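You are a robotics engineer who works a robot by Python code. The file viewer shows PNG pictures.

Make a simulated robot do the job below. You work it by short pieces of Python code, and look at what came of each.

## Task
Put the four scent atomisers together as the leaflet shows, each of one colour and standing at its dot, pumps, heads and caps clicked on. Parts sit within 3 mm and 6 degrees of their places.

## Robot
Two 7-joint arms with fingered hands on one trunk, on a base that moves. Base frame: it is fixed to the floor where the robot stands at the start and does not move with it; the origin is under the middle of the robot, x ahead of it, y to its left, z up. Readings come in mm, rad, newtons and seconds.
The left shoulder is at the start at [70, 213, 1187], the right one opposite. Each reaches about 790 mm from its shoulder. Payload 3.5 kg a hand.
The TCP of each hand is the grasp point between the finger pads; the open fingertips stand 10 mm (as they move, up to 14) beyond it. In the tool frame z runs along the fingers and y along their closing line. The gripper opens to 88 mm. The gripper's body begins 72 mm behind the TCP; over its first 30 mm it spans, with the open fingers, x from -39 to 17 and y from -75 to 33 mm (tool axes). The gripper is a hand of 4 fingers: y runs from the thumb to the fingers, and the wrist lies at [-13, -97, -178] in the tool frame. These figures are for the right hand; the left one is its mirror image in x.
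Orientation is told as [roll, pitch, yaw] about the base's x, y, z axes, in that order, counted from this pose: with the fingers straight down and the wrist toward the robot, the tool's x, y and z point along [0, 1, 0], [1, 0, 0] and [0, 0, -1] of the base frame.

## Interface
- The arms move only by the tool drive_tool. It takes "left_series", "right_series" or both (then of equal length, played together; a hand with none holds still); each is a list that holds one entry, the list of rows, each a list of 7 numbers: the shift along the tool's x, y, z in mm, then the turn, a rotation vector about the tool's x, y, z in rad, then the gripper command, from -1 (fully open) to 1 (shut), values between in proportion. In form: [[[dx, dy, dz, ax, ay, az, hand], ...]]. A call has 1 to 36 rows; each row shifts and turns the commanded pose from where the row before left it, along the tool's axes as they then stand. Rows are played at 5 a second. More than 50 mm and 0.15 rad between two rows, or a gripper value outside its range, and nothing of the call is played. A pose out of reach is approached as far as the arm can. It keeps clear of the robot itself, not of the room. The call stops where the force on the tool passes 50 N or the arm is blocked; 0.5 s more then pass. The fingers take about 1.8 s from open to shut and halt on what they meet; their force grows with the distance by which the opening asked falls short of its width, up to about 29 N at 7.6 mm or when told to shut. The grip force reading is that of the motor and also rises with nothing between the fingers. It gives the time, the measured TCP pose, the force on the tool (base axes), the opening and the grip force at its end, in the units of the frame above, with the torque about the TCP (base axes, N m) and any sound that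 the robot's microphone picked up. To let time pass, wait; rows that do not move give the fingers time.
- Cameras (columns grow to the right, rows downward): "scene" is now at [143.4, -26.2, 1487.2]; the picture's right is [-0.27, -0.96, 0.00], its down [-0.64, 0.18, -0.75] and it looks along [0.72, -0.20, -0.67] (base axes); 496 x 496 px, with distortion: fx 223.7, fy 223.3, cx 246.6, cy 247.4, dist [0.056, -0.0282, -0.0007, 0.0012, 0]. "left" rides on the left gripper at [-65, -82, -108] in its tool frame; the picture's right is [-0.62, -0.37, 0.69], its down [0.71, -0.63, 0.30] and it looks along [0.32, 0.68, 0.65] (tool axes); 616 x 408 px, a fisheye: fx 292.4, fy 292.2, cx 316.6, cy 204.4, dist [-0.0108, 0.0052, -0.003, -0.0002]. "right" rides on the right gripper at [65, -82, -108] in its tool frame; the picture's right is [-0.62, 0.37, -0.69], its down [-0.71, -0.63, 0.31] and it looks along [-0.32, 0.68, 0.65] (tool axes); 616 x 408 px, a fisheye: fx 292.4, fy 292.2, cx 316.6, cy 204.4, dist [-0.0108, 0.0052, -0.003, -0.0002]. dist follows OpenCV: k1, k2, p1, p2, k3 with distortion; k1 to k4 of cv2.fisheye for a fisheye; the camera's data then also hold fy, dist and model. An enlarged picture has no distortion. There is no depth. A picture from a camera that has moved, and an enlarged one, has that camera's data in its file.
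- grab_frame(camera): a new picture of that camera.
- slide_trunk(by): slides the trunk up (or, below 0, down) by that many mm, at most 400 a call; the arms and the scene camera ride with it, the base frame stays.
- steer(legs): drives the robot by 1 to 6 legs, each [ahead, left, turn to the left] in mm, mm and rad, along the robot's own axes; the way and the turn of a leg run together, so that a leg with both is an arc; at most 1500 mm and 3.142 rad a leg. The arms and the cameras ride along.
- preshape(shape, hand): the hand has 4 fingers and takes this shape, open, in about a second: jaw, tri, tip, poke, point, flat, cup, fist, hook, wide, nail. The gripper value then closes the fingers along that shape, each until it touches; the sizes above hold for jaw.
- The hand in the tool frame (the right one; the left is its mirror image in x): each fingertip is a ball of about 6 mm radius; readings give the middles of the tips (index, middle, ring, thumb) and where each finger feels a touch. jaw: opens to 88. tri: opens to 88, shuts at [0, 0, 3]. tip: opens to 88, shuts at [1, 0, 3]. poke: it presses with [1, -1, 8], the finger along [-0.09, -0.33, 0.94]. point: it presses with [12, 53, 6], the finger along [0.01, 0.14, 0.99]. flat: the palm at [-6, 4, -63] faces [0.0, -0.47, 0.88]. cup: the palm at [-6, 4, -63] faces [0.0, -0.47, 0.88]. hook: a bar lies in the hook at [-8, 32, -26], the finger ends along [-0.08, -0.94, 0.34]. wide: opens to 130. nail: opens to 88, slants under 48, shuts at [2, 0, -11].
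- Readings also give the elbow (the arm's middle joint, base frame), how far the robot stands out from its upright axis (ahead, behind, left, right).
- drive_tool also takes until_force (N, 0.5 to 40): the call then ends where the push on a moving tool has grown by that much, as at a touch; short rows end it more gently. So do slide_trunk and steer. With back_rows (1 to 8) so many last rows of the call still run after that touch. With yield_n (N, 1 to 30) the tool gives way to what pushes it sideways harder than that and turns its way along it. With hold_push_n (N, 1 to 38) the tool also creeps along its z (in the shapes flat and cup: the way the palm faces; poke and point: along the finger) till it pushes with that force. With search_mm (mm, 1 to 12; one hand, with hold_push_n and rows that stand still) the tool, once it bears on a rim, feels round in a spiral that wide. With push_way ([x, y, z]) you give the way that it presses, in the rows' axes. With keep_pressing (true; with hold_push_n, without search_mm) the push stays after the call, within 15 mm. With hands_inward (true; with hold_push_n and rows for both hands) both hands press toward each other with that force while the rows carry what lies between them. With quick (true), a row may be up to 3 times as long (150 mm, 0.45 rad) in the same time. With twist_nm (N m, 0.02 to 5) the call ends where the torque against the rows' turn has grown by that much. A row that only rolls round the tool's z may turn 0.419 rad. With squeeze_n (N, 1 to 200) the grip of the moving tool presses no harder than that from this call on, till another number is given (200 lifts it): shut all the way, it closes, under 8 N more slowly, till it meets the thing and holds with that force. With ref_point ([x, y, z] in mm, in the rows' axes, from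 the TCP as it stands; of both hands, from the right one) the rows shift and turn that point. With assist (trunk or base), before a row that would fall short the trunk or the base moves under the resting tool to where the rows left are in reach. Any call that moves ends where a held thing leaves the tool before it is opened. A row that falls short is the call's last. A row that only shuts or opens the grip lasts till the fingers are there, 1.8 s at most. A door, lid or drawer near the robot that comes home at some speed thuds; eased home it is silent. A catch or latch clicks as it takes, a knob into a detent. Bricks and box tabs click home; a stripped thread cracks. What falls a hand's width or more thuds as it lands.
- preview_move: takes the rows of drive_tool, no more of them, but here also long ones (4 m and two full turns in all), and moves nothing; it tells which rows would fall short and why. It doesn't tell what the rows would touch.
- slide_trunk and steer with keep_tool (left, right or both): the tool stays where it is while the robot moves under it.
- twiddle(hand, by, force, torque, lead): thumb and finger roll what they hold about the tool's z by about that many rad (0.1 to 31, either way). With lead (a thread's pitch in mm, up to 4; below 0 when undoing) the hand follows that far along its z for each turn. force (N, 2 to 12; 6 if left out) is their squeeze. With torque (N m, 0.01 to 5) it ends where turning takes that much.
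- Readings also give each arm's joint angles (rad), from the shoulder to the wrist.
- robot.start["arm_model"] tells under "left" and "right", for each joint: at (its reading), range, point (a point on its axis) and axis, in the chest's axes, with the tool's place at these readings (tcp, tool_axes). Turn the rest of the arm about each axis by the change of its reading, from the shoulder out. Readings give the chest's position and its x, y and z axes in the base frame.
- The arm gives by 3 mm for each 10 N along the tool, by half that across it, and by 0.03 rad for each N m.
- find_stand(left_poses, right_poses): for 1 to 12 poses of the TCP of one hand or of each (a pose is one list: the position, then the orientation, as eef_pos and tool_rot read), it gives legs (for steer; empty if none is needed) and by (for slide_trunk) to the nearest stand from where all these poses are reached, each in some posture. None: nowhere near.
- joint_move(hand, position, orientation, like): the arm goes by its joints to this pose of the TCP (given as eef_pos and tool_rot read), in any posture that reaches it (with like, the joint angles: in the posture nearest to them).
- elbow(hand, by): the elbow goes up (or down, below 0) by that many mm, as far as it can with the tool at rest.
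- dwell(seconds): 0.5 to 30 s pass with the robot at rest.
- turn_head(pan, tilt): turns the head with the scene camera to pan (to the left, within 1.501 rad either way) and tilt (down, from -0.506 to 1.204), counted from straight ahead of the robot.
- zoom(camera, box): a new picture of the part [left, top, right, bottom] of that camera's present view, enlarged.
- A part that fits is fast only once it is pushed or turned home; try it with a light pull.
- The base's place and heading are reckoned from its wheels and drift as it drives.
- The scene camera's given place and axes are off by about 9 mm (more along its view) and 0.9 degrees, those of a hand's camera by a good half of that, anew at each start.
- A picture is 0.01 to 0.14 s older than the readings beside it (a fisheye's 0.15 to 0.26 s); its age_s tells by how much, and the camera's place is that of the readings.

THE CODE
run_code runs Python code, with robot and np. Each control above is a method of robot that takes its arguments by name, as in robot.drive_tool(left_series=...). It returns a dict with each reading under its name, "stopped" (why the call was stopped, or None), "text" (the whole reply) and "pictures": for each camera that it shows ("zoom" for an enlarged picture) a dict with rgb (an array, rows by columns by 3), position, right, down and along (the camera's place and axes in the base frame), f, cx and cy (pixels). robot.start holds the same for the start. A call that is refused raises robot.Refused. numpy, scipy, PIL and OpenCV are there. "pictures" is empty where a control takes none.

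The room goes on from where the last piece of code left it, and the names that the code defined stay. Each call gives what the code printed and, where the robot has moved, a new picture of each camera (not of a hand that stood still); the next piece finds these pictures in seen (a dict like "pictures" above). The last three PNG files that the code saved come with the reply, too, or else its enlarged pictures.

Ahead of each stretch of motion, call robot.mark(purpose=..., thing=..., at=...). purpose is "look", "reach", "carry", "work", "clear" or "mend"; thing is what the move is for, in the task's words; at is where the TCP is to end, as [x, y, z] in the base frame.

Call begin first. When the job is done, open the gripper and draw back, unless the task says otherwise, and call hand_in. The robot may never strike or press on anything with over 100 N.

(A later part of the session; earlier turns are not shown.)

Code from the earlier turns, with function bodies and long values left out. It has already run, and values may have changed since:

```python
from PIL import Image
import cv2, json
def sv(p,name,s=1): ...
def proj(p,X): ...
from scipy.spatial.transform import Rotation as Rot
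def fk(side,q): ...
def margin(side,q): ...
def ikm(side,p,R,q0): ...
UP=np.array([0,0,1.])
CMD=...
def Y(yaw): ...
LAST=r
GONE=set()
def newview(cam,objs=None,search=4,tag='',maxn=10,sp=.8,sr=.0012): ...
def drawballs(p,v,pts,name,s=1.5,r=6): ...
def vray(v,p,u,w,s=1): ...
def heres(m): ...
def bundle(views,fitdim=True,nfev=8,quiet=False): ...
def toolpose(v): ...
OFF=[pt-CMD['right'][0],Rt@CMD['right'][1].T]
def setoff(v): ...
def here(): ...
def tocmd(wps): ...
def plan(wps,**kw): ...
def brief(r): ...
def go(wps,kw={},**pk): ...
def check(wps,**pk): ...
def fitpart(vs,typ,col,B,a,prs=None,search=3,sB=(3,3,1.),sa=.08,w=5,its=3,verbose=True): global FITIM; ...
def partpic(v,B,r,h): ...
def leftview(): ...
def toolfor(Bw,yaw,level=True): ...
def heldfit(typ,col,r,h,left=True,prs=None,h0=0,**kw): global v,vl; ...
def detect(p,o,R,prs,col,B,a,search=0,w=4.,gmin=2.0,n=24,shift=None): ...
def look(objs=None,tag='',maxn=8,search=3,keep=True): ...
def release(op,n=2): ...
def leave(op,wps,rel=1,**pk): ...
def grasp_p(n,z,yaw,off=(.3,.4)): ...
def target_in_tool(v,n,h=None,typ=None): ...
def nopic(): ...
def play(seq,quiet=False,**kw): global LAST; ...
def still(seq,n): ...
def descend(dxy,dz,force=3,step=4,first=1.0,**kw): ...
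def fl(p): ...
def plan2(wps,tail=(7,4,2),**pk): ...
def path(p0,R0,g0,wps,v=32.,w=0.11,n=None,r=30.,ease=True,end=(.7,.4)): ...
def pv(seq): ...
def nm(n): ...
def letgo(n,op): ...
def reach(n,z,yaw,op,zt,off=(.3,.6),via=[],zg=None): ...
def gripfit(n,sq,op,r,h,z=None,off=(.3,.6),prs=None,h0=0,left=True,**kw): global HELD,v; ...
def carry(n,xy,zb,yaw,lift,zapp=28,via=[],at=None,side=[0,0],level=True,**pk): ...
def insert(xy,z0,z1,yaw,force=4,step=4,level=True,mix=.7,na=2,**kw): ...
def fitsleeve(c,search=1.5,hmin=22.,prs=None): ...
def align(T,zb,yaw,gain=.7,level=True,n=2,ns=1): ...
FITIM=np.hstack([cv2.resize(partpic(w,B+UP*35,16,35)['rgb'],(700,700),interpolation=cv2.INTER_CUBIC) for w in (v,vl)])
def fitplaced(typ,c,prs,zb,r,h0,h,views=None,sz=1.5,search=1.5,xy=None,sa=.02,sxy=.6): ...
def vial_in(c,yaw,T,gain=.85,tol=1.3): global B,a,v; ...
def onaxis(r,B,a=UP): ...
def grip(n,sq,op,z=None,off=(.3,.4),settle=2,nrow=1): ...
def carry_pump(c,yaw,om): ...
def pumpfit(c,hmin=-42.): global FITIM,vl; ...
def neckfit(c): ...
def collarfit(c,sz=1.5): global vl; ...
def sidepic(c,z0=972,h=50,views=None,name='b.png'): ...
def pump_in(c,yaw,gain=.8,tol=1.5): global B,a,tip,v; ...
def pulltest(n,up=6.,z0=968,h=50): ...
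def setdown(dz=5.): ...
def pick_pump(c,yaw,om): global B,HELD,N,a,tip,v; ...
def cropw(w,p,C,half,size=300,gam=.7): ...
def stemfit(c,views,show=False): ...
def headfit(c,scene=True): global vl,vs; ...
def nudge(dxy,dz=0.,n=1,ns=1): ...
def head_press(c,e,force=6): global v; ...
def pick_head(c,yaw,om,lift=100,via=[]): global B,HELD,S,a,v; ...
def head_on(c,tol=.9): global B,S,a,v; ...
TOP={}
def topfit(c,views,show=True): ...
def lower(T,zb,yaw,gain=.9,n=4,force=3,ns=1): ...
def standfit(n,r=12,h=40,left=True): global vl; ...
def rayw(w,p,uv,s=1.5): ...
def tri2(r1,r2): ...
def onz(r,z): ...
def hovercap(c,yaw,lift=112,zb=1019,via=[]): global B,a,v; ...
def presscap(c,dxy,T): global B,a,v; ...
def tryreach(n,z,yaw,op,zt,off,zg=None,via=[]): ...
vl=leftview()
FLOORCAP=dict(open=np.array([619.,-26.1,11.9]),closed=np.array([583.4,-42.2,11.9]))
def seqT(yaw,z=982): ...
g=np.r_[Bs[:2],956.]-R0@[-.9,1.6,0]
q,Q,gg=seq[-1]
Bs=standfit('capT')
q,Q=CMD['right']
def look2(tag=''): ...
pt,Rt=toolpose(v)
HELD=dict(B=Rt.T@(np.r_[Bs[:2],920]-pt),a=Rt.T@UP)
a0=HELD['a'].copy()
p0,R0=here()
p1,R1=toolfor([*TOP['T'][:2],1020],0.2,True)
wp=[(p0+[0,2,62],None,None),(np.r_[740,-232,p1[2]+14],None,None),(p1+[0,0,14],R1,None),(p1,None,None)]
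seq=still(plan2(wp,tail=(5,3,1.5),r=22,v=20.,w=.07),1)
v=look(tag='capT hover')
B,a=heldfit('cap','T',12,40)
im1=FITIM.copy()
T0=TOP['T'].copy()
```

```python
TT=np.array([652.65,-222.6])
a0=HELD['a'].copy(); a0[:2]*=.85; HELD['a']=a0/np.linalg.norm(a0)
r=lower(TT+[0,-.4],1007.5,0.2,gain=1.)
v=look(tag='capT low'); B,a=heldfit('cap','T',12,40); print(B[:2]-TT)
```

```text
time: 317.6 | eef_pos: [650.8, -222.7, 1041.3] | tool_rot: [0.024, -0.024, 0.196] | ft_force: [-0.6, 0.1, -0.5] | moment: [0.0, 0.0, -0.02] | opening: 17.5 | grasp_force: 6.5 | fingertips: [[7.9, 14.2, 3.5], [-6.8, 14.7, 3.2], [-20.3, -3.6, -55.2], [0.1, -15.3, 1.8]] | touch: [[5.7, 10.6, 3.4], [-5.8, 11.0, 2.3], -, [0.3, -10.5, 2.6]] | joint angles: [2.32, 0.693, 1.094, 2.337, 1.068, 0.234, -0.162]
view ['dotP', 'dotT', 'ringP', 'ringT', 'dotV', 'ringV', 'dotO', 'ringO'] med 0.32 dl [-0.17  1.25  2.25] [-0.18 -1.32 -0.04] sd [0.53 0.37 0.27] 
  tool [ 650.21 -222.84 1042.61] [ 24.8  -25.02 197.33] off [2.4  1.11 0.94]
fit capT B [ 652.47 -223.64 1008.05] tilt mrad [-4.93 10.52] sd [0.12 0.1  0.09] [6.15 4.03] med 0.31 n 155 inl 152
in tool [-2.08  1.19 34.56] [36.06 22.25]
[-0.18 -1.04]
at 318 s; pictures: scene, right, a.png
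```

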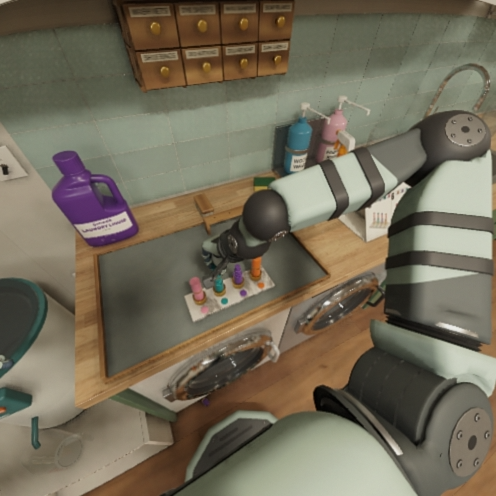

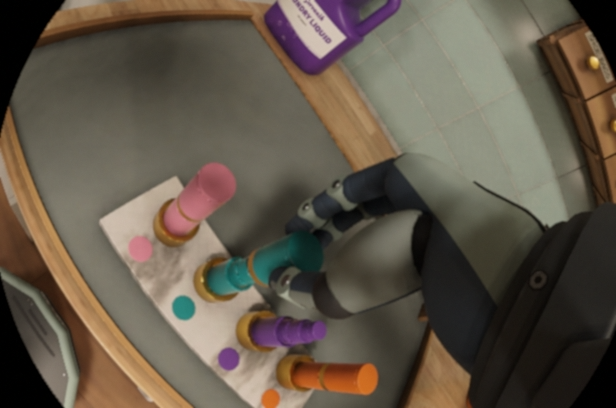

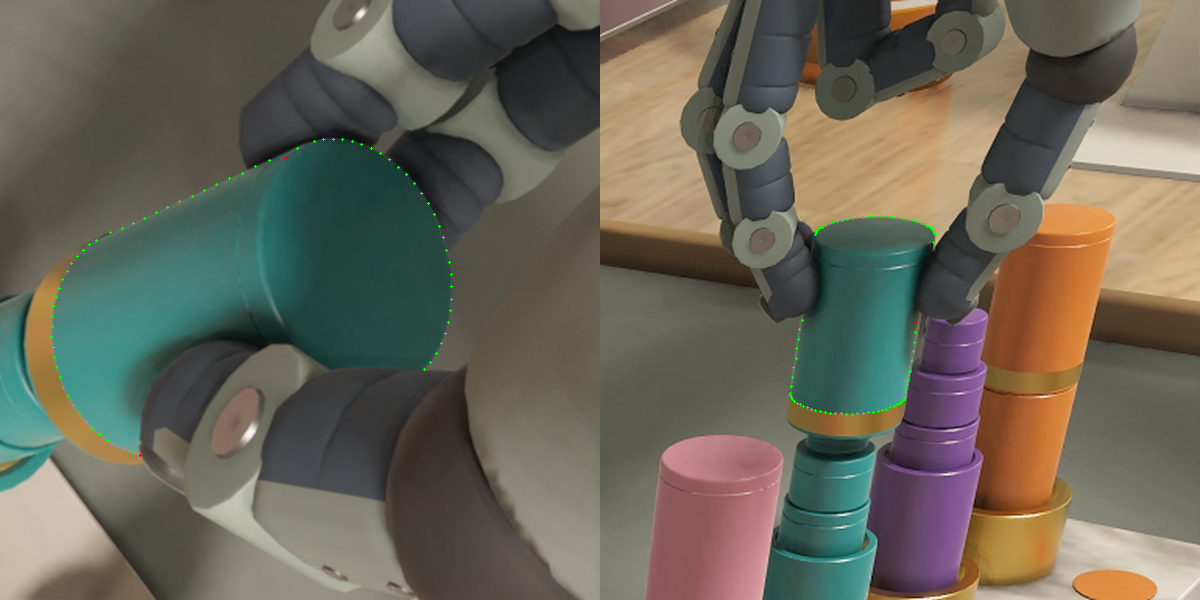

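```python
presscap('T',[.1,.6],TT)
```

```text
time: 320.7 | eef_pos: [650.4, -221.7, 1014.8] | tool_rot: [0.024, -0.024, 0.196] | ft_force: [-0.2, 0.8, 2.8] | moment: [-0.01, -0.03, 0.01] | opening: 18.1 | grasp_force: 7.5 | fingertips: [[7.8, 13.1, 2.3], [-6.8, 14.7, 3.2], [-20.3, -3.6, -55.2], [0.0, -15.8, 1.9]] | touch: [[6.1, 10.4, 2.9], [-4.7, 10.8, 3.1], -, [-0.7, -11.0, 2.2]] | joint angles: [2.253, 0.675, 1.051, 2.342, 1.031, 0.332, -0.166] | heard: snap | stopped in row 12 (right hand): the force on the tool changed by as much as was asked; the commanded pose now lies on the row's line, as far along as the tool got
stopped in row 12 (right hand): the force on the tool changed by as much as was asked; the commanded pose now lies on the row's line, as far along as the tool got True
view ['dotP', 'dotT', 'ringP', 'ringT', 'dotV', 'ringV', 'dotO', 'ringO'] med 0.39 dl [-0.19  0.55 -0.25] [ 1.   -0.25  0.47] sd [0.46 0.32 0.26] 
  tool [ 650.92 -221.95 1013.55] [ 23.69 -25.65 196.18] off [ 3.01  1.4  -1.25]
fit capT B [ 652.62 -222.65  980.23] tilt mrad [-1.25 -2.46] sd [0.13 0.1  0.1 ] [6.53 4.19] med 0.36 n 145 inl 141
in tool [-1.8   0.68 33.31] [21.51 23.94]
[-0.03 -0.05]
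at 321 s; pictures: scene, right, a.png
```

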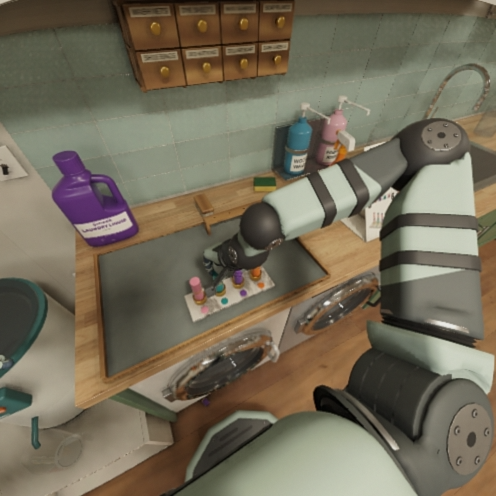

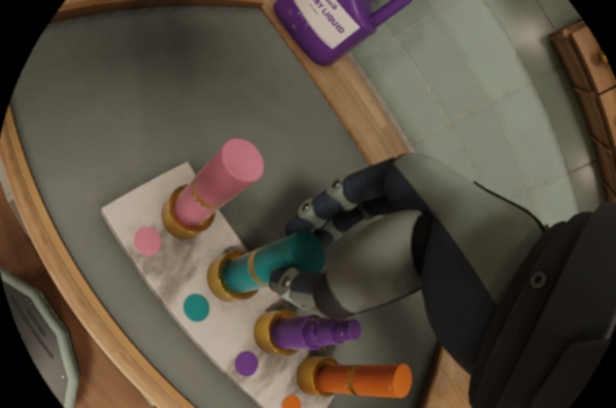

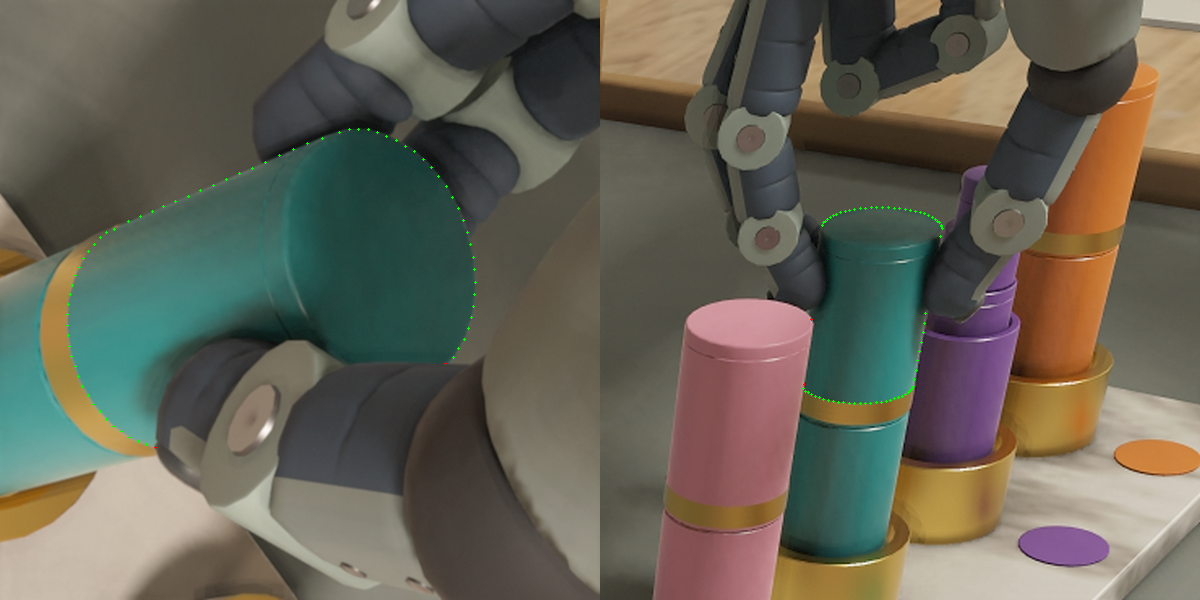

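```python
pulltest('capT',6.,z0=940,h=80)
```

```text
time: 321.5 | eef_pos: [649.1, -223.7, 1019.7] | tool_rot: [0.024, -0.024, 0.196] | ft_force: [1.3, -0.8, 0.2] | moment: [-0.01, -0.01, -0.03] | opening: 17.9 | grasp_force: 7.1 | fingertips: [[7.8, 13.1, 2.3], [-6.8, 14.7, 3.2], [-20.3, -3.6, -55.2], [0.0, -15.8, 1.9]] | touch: [[5.6, 10.3, 2.9], [-5.3, 11.0, 2.6], -, [0.3, -11.1, 2.4]] | joint angles: [2.269, 0.679, 1.056, 2.346, 1.037, 0.314, -0.161]
at 322 s; pictures: scene, right, a.png
```

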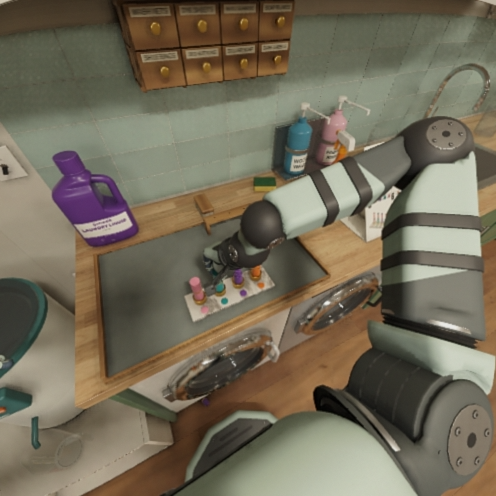

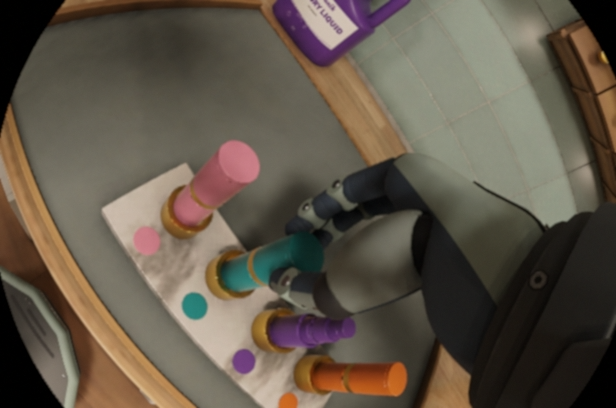

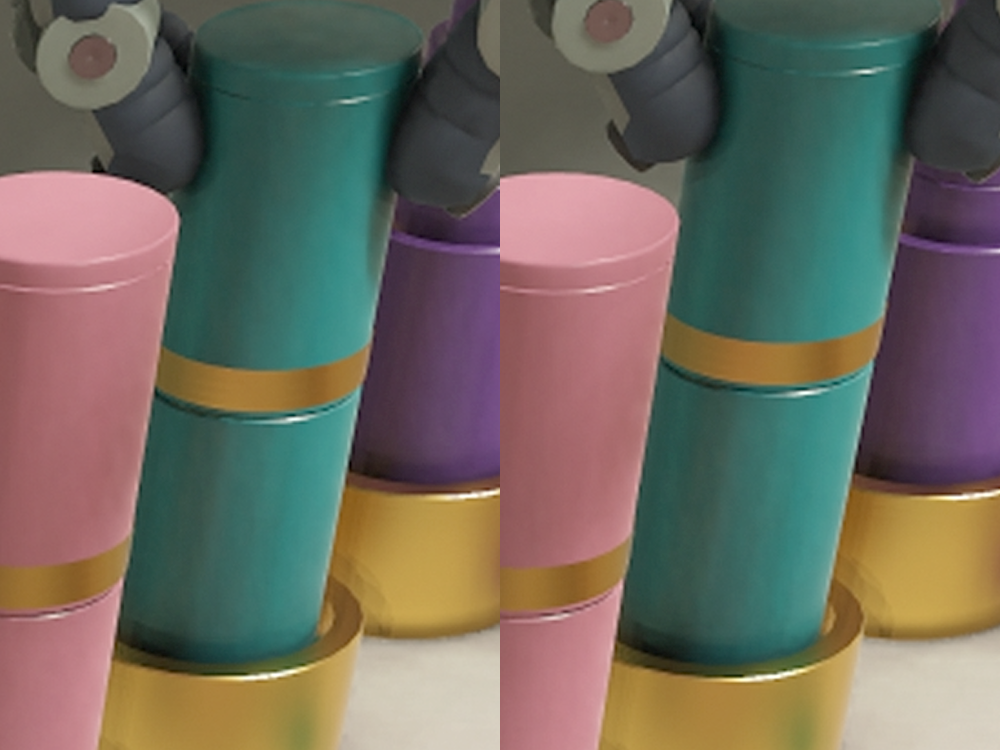

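```python
setdown(5.5); letgo('capT',36)
print(LAST['text'])
```

```text
time: 322.3 | eef_pos: [650.3, -221.9, 1014.1] | tool_rot: [0.024, -0.024, 0.196] | ft_force: [0.9, 0.1, 0.6] | moment: [0.01, 0.0, 0.0] | opening: 17.9 | grasp_force: 7.4 | fingertips: [[7.8, 13.1, 2.3], [-6.8, 14.7, 3.2], [-20.3, -3.6, -55.2], [0.0, -15.8, 1.9]] | touch: [[6.1, 10.3, 2.8], [-4.7, 10.5, 2.6], -, [0.0, -10.6, 2.2]] | joint angles: [2.257, 0.674, 1.049, 2.342, 1.03, 0.33, -0.162]
time: 323.9
left_eef_pos: [552.8, 169.4, 1085.1]
left_tool_rot: [-0.759, -0.102, -0.45]
left_ft_force: [-0.1, -0.1, -0.5]
left_mean force: [-0.14, 0.16, -0.02]
left_moment: [0.02, 0.0, 0.01]
left_opening: 87.7
left_grasp_force: 0.0
left_shape: jaw
left_fingertips: [[-3.6, 48.9, 1.6], [8.5, 50.7, 2.4], [23.3, 50.5, 0.1], [0.0, -50.0, 1.2]]
left_joint angles: [2.571, 1.827, 1.021, 2.166, 1.134, -0.658, -1.042]
left_elbow: [264.3, 407.6, 1133.3]
right_eef_pos: [650.1, -221.9, 1013.8]
right_tool_rot: [0.024, -0.024, 0.196]
right_ft_force: [0.3, 0.3, -0.2]
right_mean force: [0.33, -0.01, 0.32]
right_moment: [0.04, 0.0, -0.01]
right_opening: 35.3
right_grasp_force: 0.0
right_shape: tri
right_fingertips: [[6.5, 23.3, 4.1], [-7.7, 24.6, 2.8], [-20.8, -6.7, -46.4], [-0.9, -24.9, 2.4]]
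right_joint angles: [2.257, 0.674, 1.049, 2.344, 1.03, 0.33, -0.162]
right_elbow: [480.2, -472.1, 1331.8]
right joints allow a turn about the tool's z of: [3.84, -3.316]
trunk travel left (down, up): [-751.0, 89.0]
robot x, y, heading: [207.2, -92.7, 0.0]
stands out: [497.0, 265.0, 571.0, 449.0]
chest position: [211.2, -96.3, 1187.2]
chest axes: [[1.0, 0.0002, -0.0021], [-0.0002, 1.0, -0.0009], [0.0021, 0.0009, 1.0]]
head pan, tilt: [-0.497, 0.852]
at 324 s; pictures: scene, right
```

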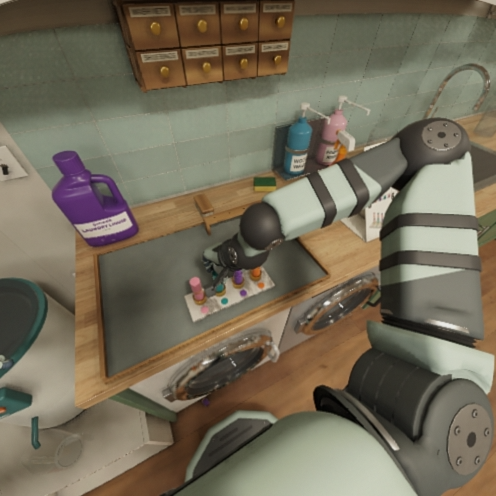

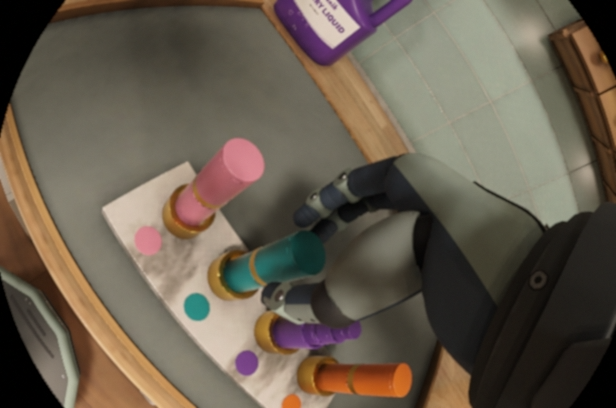

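```python
S=robot.start['pictures']
ims=[cv2.resize(S['scene']['rgb'],(816,816)),np.vstack([S['left']['rgb'],S['right']['rgb']])]
Image.fromarray(np.hstack(ims)).save('a.png')
def floor(p,z=0,x=(-700,900),y=(-1100,900),s=2.5):
    xs=np.arange(x[1],x[0],-s); ys=np.arange(y[1],y[0],-s); X=np.stack(np.meshgrid(xs,ys,indexing='ij'),-1); X=np.concatenate([X,np.full(X.shape[:2]+(1,),z)],-1)
    uv=proj(p,X.reshape(-1,3)); ok=((X.reshape(-1,3)-p['position'])@p['along'])>0.2*np.linalg.norm(X.reshape(-1,3)-p['position'],axis=1); uv[~ok]=-10
    uv=uv.reshape(X.shape[0],X.shape[1],2).astype(np.float32); im=cv2.remap(p['rgb'],uv[...,0],uv[...,1],cv2.INTER_LINEAR)
    im=(255*(im/255.)**.7).astype(np.uint8)
    for xx in range(x[0]+100,x[1],200): r=int((x[1]-xx)/s); cv2.line(im,(0,r),(im.shape[1],r),(255,255,0),1); cv2.putText(im,str(xx),(2,r-2),0,.4,(255,255,255),1)
    for yy in range(y[0]+100,y[1],200): c=int((y[1]-yy)/s); cv2.line(im,(c,0),(c,im.shape[0]),(255,255,0),1); cv2.putText(im,str(yy),(c+2,12),0,.4,(255,255,255),1)
    return im
ps_=robot.grab_frame(camera='scene')['pictures']['scene']; pl_=robot.grab_frame(camera='left')['pictures']['left']
Image.fromarray(np.hstack([floor(ps_),floor(pl_)])).save('b.png')
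Image.fromarray(np.hstack([floor(S['scene']),floor(S['left'])])).save('c.png')
```

```text
at 324 s; pictures: a.png, b.png, c.png
```

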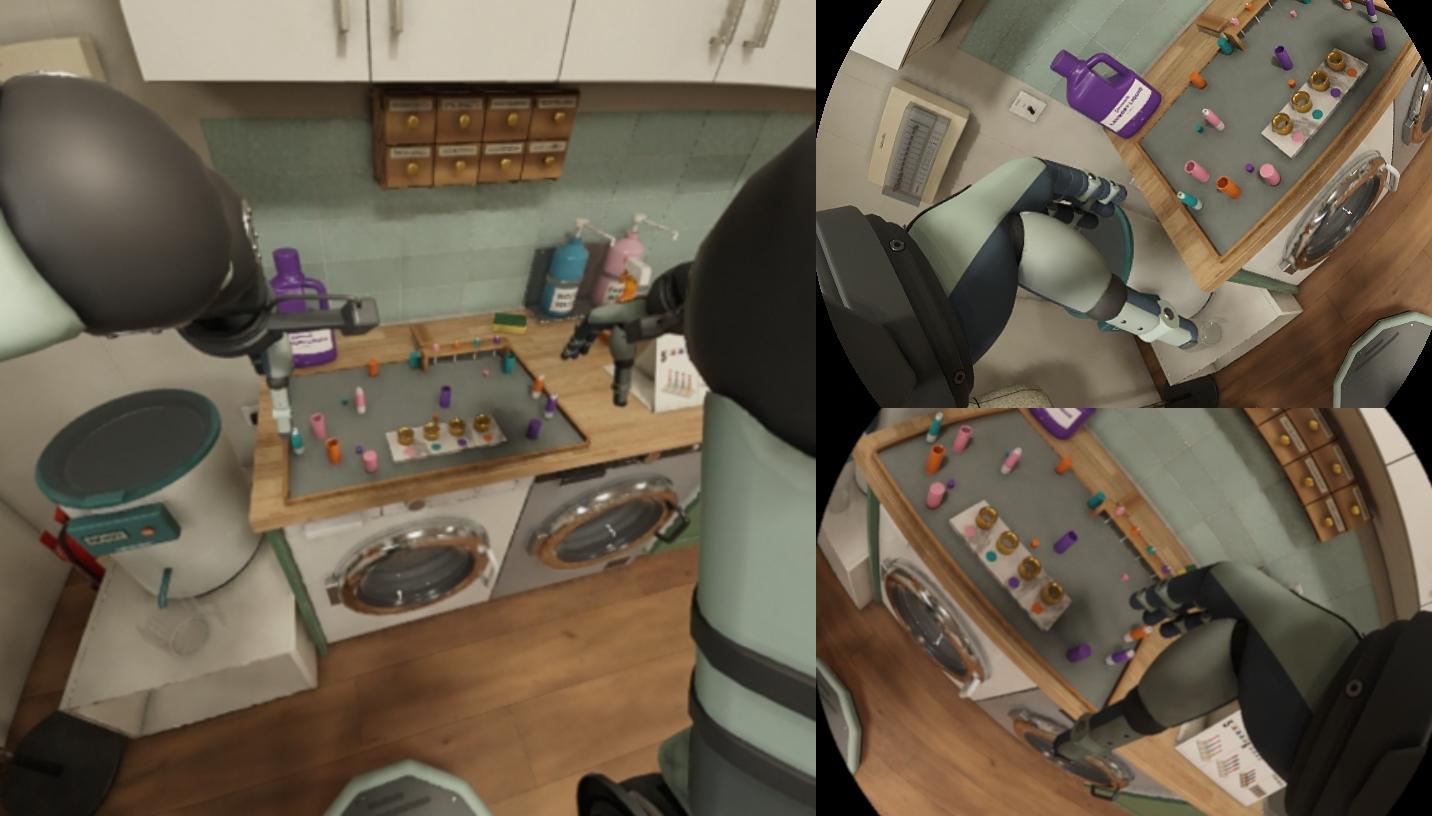

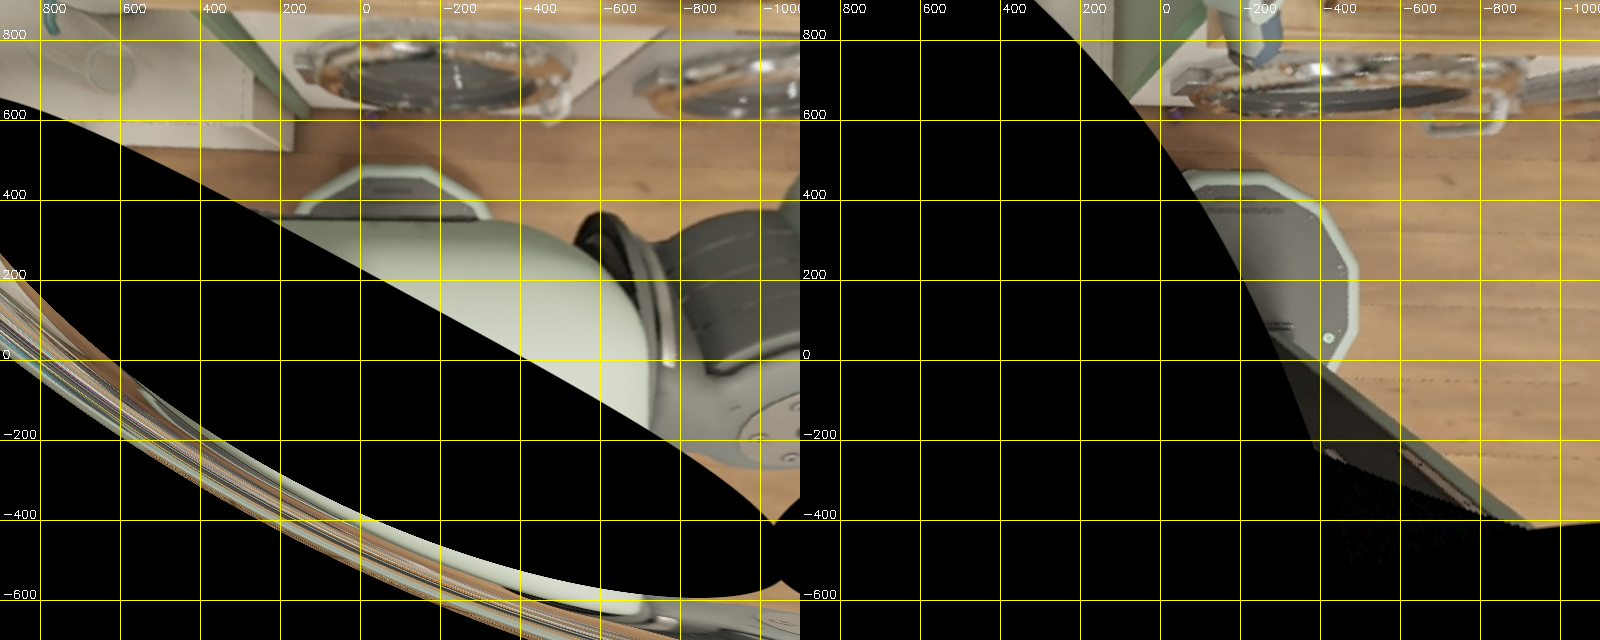

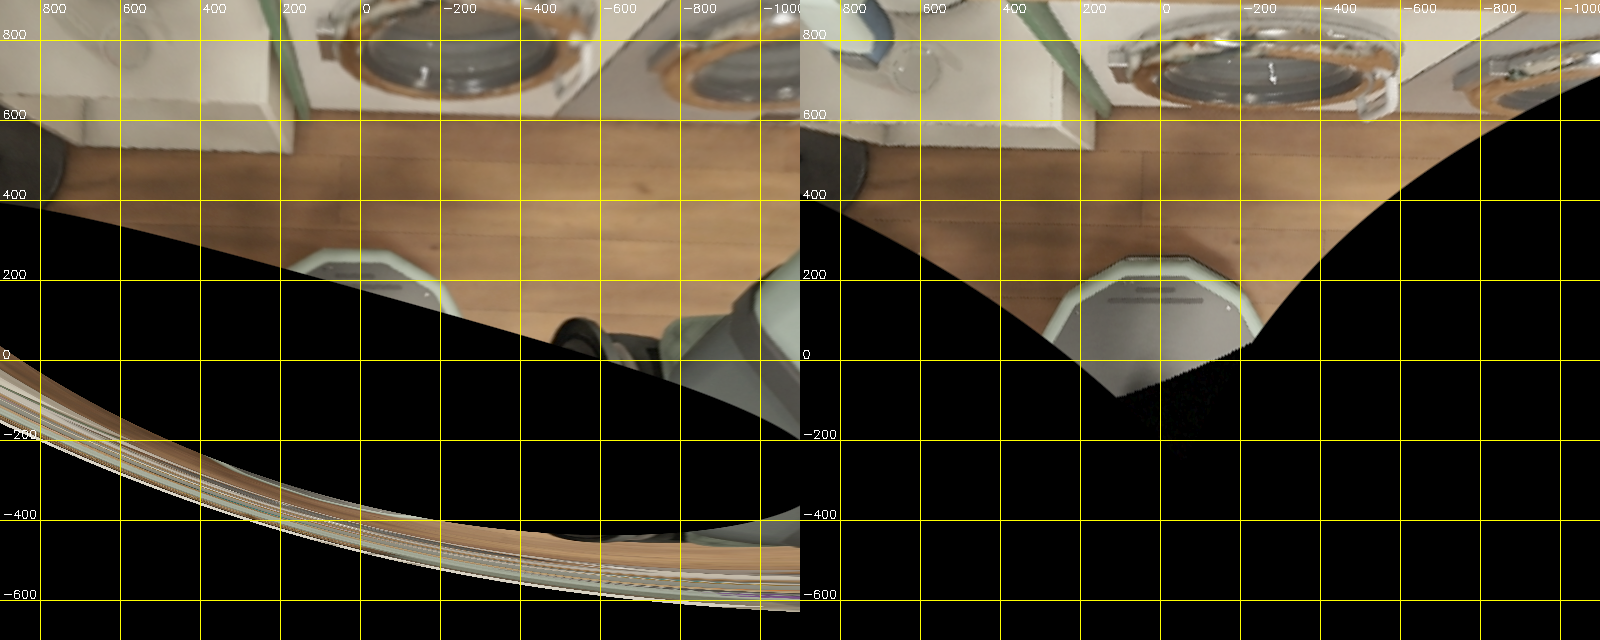

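```python
d=FLOORCAP['open']-FLOORCAP['closed']; d/=np.linalg.norm(d)
def Rfloor(th,d=d):
    z=np.cos(th)*d-np.sin(th)*UP; x=np.sin(th)*d+np.cos(th)*UP; return np.stack([x,np.cross(z,x),z],1)
qn=np.array(LAST['right_joint angles'])
G=FLOORCAP['closed']+d*10+[0,0,3]
res_=[]
for th in (45,):
  R=Rfloor(np.radians(th))
  for bx in (-100,-50,0,50):
    for by in (-93,0,100,200):
      for cz in (440,520):
        ch=np.array([bx+3,by-3.6,cz]); best=None
        for q0 in (qn,np.array([1.,.3,.5,1.2,0,0,0.]),np.array([.8,.3,-.5,1.2,0,0,0.])):
            q,e=ikm('right',G-ch,R,q0)
            if e<2:
                m=margin('right',q).min()
                if best is None or m>best[0]: best=(m,q)
        if best: 
            pts=fk('right',best[1])[2]+ch; print(th,bx,by,cz,'m %.2f'%best[0],best[1],'elbow',pts[3].round(),'w',pts[4].round())
```

```text
45 -100 0 440 m 0.15 [ 0.97 -0.26  1.64  0.22  0.    0.79 -0.38] elbow [ 201. -113.  285.] w [376. -38. 168.]
45 -100 100 440 m 0.57 [1.09 0.17 1.36 0.78 0.28 0.87 0.06] elbow [ 230. -139.  300.] w [394. -40. 184.]
45 -100 200 440 m 0.77 [1.21 0.36 1.1  0.89 0.29 0.72 0.28] elbow [232. -97. 327.] w [394. -26. 191.]
45 -50 0 440 m 0.46 [ 0.98  0.06  1.49  0.9   0.17  1.16 -0.1 ] elbow [ 266. -204.  275.] w [400. -57. 172.]
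45 -50 100 440 m 0.68 [1.18 0.28 1.2  1.12 0.47 1.03 0.39] elbow [ 285. -171.  319.] w [414. -38. 194.]
45 -50 100 520 m 0.53 [ 0.89  0.13  1.32  0.67  0.02  0.86 -0.04] elbow [ 247. -126.  330.] w [389. -41. 180.]
45 -50 200 440 m 0.86 [1.31 0.45 0.93 1.22 0.35 0.88 0.49] elbow [ 282. -124.  353.] w [409. -27. 197.]
45 -50 200 520 m 0.74 [0.99 0.34 1.11 0.8  0.06 0.76 0.17] elbow [253. -90. 353.] w [393. -31. 188.]
45 0 -93 440 m 0.24 [ 0.89 -0.16  1.5   0.82 -0.03  1.31 -0.26] elbow [ 292. -233.  259.] w [400. -65. 158.]
45 0 0 440 m 0.53 [1.03 0.13 1.4  1.16 0.49 1.3  0.3 ] elbow [ 322. -226.  284.] w [425. -53. 185.]
45 0 0 520 m 0.38 [ 0.81 -0.02  1.36  0.74 -0.09  1.09 -0.16] elbow [ 280. -183.  314.] w [394. -55. 170.]
45 0 100 440 m 0.72 [1.22 0.32 1.12 1.35 0.66 1.15 0.68] elbow [ 337. -185.  331.] w [431. -30. 199.]
45 0 100 520 m 0.68 [0.92 0.28 1.22 1.03 0.   1.07 0.04] elbow [ 296. -171.  336.] w [402. -51. 180.]
45 0 200 440 m 0.85 [1.42 0.45 0.74 1.45 0.45 1.   0.77] elbow [ 338. -127.  378.] w [425. -20. 202.]
45 0 200 520 m 0.86 [1.04 0.46 0.99 1.12 0.03 0.95 0.26] elbow [ 301. -124.  369.] w [404. -39. 190.]
45 50 -93 440 m 0.34 [ 0.86 -0.07  1.42  1.1  -0.14  1.49 -0.29] elbow [ 339. -261.  246.] w [408. -72. 150.]
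45 50 -93 520 m 0.12 [ 0.74 -0.28  1.31  0.55 -0.08  1.18 -0.12] elbow [ 301. -200.  312.] w [400. -59. 170.]
45 50 0 440 m 0.55 [0.98 0.18 1.43 1.35 0.68 1.46 0.49] elbow [ 365. -241.  274.] w [442. -50. 187.]
45 50 0 520 m 0.50 [ 0.74  0.09  1.33  1.01 -0.39  1.25 -0.39] elbow [ 316. -216.  297.] w [392. -63. 153.]
45 50 100 440 m 0.67 [1.15 0.41 1.2  1.55 0.74 1.33 0.72] elbow [ 373. -209.  316.] w [444. -34. 196.]
45 50 100 520 m 0.78 [ 0.74  0.38  1.34  1.22 -0.51  1.17 -0.48] elbow [ 307. -199.  306.] w [385. -58. 151.]
45 50 200 440 m 0.83 [1.47 0.43 0.63 1.64 0.59 1.12 1.03] elbow [ 392. -123.  390.] w [440.  -9. 203.]
45 50 200 520 m 0.94 [ 0.89  0.6   1.13  1.33 -0.32  1.06 -0.15] elbow [ 314. -162.  350.] w [393. -53. 171.]
at 324 s; pictures: none, as the robot has not moved
```

```python
def Rplace(th,yaw):
    return Y(yaw)@Rot.from_rotvec([0,-th,0]).as_matrix()
print(Rplace(.785,0)@[.707,0,.707])
for base in [(207,-93),(160,-93),(207,0)]:
 for cz in (1187,1100):
  ch=np.array([base[0]+3,base[1]-3.6,cz])
  for yaw in (-.4,0,.4,.8,1.2,1.57):
    R=Rplace(np.radians(45),yaw); q,e=ikm('right',np.array([651,-278,1012])-ch,R,qn); pts=fk('right',q)[2]+ch
    print(base,cz,yaw,'e %.1f m %.2f'%(e,margin('right',q).min()),q,'elbow',pts[3].round(),'w',pts[4].round())
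```

```text
[ 0.  0. -1.]
(207, -93) 1187 -0.4 e 0.0 m 0.06 [ 2.34 -0.34  0.61  1.86  1.3  -0.35  0.23] elbow [ 489. -195. 1361.] w [ 561.  -87. 1179.]
(207, -93) 1187 0 e 0.0 m 0.16 [ 2.42 -0.24  0.7   2.16  1.24  0.03  0.2 ] elbow [ 481. -221. 1384.] w [ 512. -119. 1188.]
(207, -93) 1187 0.4 e 0.0 m 0.11 [ 2.45 -0.11  0.69  2.4   1.16  0.44  0.04] elbow [ 479. -259. 1399.] w [ 483. -167. 1196.]
(207, -93) 1187 0.8 e 10.5 m 0.02 [ 2.04  0.62  1.16  2.49  1.45  0.8  -0.73] elbow [ 511. -457. 1293.] w [ 498. -248. 1216.]
(207, -93) 1187 1.2 e 7.0 m 0.02 [ 0.85  1.04  2.55  2.49  1.28  0.61 -2.01] elbow [ 415. -556. 1099.] w [ 498. -374. 1199.]
(207, -93) 1187 1.57 e 0.0 m 0.12 [ 1.91  1.39  1.19  2.39  0.53  0.14 -2.49] elbow [ 357. -594. 1204.] w [ 502. -424. 1188.]
(207, -93) 1100 -0.4 e 0.0 m 0.09 [ 2.59 -0.31  0.63  1.86  1.29 -0.5   0.04] elbow [ 440. -202. 1324.] w [ 555.  -88. 1169.]
(207, -93) 1100 0 e 0.0 m 0.25 [ 2.68 -0.13  0.77  2.16  1.22 -0.15 -0.02] elbow [ 425. -250. 1351.] w [ 503. -125. 1182.]
(207, -93) 1100 0.4 e 0.0 m 0.11 [ 2.7   0.12  0.83  2.4   1.17  0.2  -0.24] elbow [ 421. -323. 1360.] w [ 471. -180. 1195.]
(207, -93) 1100 0.8 e 9.0 m 0.02 [ 2.28  0.71  1.34  2.49  1.45  0.43 -0.85] elbow [ 465. -480. 1253.] w [ 472. -260. 1212.]
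(207, -93) 1100 1.2 e 5.6 m 0.02 [ 1.43  1.05  2.33  2.49  1.45  0.31 -1.7 ] elbow [ 444. -554. 1098.] w [ 477. -360. 1202.]
(207, -93) 1100 1.57 e 0.0 m 0.13 [ 2.07  1.36  1.43  2.38  0.79 -0.05 -2.23] elbow [ 359. -591. 1141.] w [ 491. -417. 1186.]
(160, -93) 1187 -0.4 e 0.0 m 0.05 [ 2.25 -0.35  0.52  1.63  1.31 -0.34  0.06] elbow [ 457. -194. 1340.] w [ 562.  -84. 1176.]
(160, -93) 1187 0 e 0.0 m 0.19 [ 2.35 -0.21  0.63  1.96  1.22  0.05  0.02] elbow [ 449. -231. 1371.] w [ 513. -119. 1189.]
(160, -93) 1187 0.4 e 0.0 m 0.30 [ 2.4  -0.02  0.64  2.22  1.1   0.45 -0.21] elbow [ 447. -287. 1389.] w [ 485. -172. 1201.]
(160, -93) 1187 0.8 e 0.0 m 0.16 [ 2.28  0.55  0.8   2.35  0.94  0.78 -1.01] elbow [ 443. -445. 1343.] w [ 486. -266. 1218.]
(160, -93) 1187 1.2 e 0.0 m 0.17 [ 1.89  1.14  1.21  2.34  0.64  0.55 -2.08] elbow [ 375. -565. 1226.] w [ 485. -373. 1197.]
(160, -93) 1187 1.57 e 0.0 m 0.30 [ 2.09  1.22  0.93  2.22  0.39  0.07 -2.49] elbow [ 345. -578. 1234.] w [ 498. -422. 1188.]
(160, -93) 1100 -0.4 e 0.0 m 0.06 [ 2.48 -0.34  0.53  1.62  1.3  -0.49 -0.11] elbow [ 417. -196. 1301.] w [ 557.  -85. 1166.]
(160, -93) 1100 0 e 0.0 m 0.26 [ 2.59 -0.14  0.68  1.96  1.19 -0.12 -0.16] elbow [ 401. -249. 1336.] w [ 504. -123. 1183.]
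(160, -93) 1100 0.4 e 0.0 m 0.30 [ 2.62  0.14  0.76  2.21  1.12  0.24 -0.42] elbow [ 395. -330. 1346.] w [ 473. -182. 1198.]
(160, -93) 1100 0.8 e 0.0 m 0.17 [ 2.48  0.64  0.96  2.35  1.07  0.47 -1.04] elbow [ 397. -465. 1289.] w [ 465. -268. 1210.]
(160, -93) 1100 1.2 e 0.0 m 0.18 [ 2.15  1.1   1.33  2.33  0.91  0.32 -1.83] elbow [ 367. -558. 1182.] w [ 471. -361. 1199.]
(160, -93) 1100 1.57 e 0.0 m 0.31 [ 2.08  1.24  1.33  2.2   0.72 -0.07 -2.31] elbow [ 340. -579. 1155.] w [ 489. -416. 1186.]
(207, 0) 1187 -0.4 e 0.0 m 0.24 [ 2.38 -0.16  0.44  2.04  1.18 -0.14  0.23] elbow [ 495. -157. 1379.] w [ 574.  -81. 1184.]
(207, 0) 1187 0 e 0.0 m 0.21 [ 2.45 -0.05  0.47  2.31  1.13  0.27  0.12] elbow [ 484. -188. 1398.] w [ 527. -112. 1192.]
(207, 0) 1187 0.4 e 0.0 m 0.02 [ 2.51  0.2   0.41  2.49  0.99  0.7  -0.28] elbow [ 471. -262. 1407.] w [ 503. -169. 1206.]
(207, 0) 1187 0.8 e 9.1 m 0.02 [ 0.92  1.18  2.49  2.49  1.45  0.76 -1.64] elbow [ 394. -482. 1128.] w [ 491. -298. 1210.]
(207, 0) 1187 1.2 e 0.0 m 0.08 [ 1.89  1.61  1.27  2.43  0.66  0.31 -2.37] elbow [ 296. -512. 1185.] w [ 467. -369. 1190.]
(207, 0) 1187 1.57 e 0.0 m 0.27 [ 1.81  1.64  1.34  2.24  0.63 -0.17 -2.72] elbow [ 288. -512. 1183.] w [ 486. -409. 1188.]
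(207, 0) 1100 -0.4 e 0.0 m 0.28 [ 2.63 -0.12  0.46  2.04  1.18 -0.3   0.02] elbow [ 441. -167. 1343.] w [ 565.  -82. 1177.]
(207, 0) 1100 0 e 0.0 m 0.21 [ 2.72  0.09  0.56  2.3   1.15  0.07 -0.14] elbow [ 419. -227. 1361.] w [ 515. -119. 1190.]
(207, 0) 1100 0.4 e 0.0 m 0.03 [ 2.75  0.49  0.64  2.49  1.15  0.39 -0.55] elbow [ 401. -340. 1340.] w [ 482. -182. 1204.]
(207, 0) 1100 0.8 e 7.6 m 0.02 [ 1.95  1.22  1.73  2.49  1.45  0.41 -1.4 ] elbow [ 394. -483. 1152.] w [ 469. -281. 1210.]
(207, 0) 1100 1.2 e 0.0 m 0.09 [ 2.1   1.54  1.5   2.42  0.99  0.1  -2.09] elbow [ 312. -510. 1119.] w [ 458. -356. 1190.]
(207, 0) 1100 1.57 e 0.0 m 0.28 [ 2.05  1.59  1.49  2.23  0.89 -0.3  -2.52] elbow [ 299. -511. 1109.] w [ 479. -402. 1184.]
at 324 s; pictures: none, as the robot has not moved
```

```python
p0,R0=here(); robot.mark(purpose='clear',thing=nm('capT'),at=fl([p0[0]-8,p0[1],1078]))
r=play(pv(plan([([p0[0],p0[1],1045],None,None),([p0[0]-8,p0[1],1078],Y(.2),40)],r=15)))
vsB=newview('scene',search=2,maxn=5); vlB=leftview()
robot.mark(purpose='look',thing='floor beside the robot, on the way to the fallen purple cap',at=fl(here()[0]))
r=robot.turn_head(pan=1.3,tilt=.85)
p=robot.grab_frame(camera='scene')['pictures']['scene']; sv(p,'a.png',2)
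Image.fromarray(floor(p,x=(-900,900),y=(-300,1500))).save('b.png')
```

```text
time: 325.3 | eef_pos: [640.9, -221.3, 1080.2] | tool_rot: [0.003, -0.006, 0.203] | ft_force: [0.1, -1.1, -1.1] | moment: [-0.04, -0.03, 0.0] | opening: 39.2 | grasp_force: 0.1 | fingertips: [[6.2, 25.7, 4.7], [-6.2, 25.7, 2.4], [-20.8, -6.7, -46.4], [0.2, -26.8, 3.0]] | joint angles: [2.443, 0.677, 1.122, 2.325, 1.101, 0.075, -0.145]
at 328 s; pictures: scene, right, a.png, b.png
```

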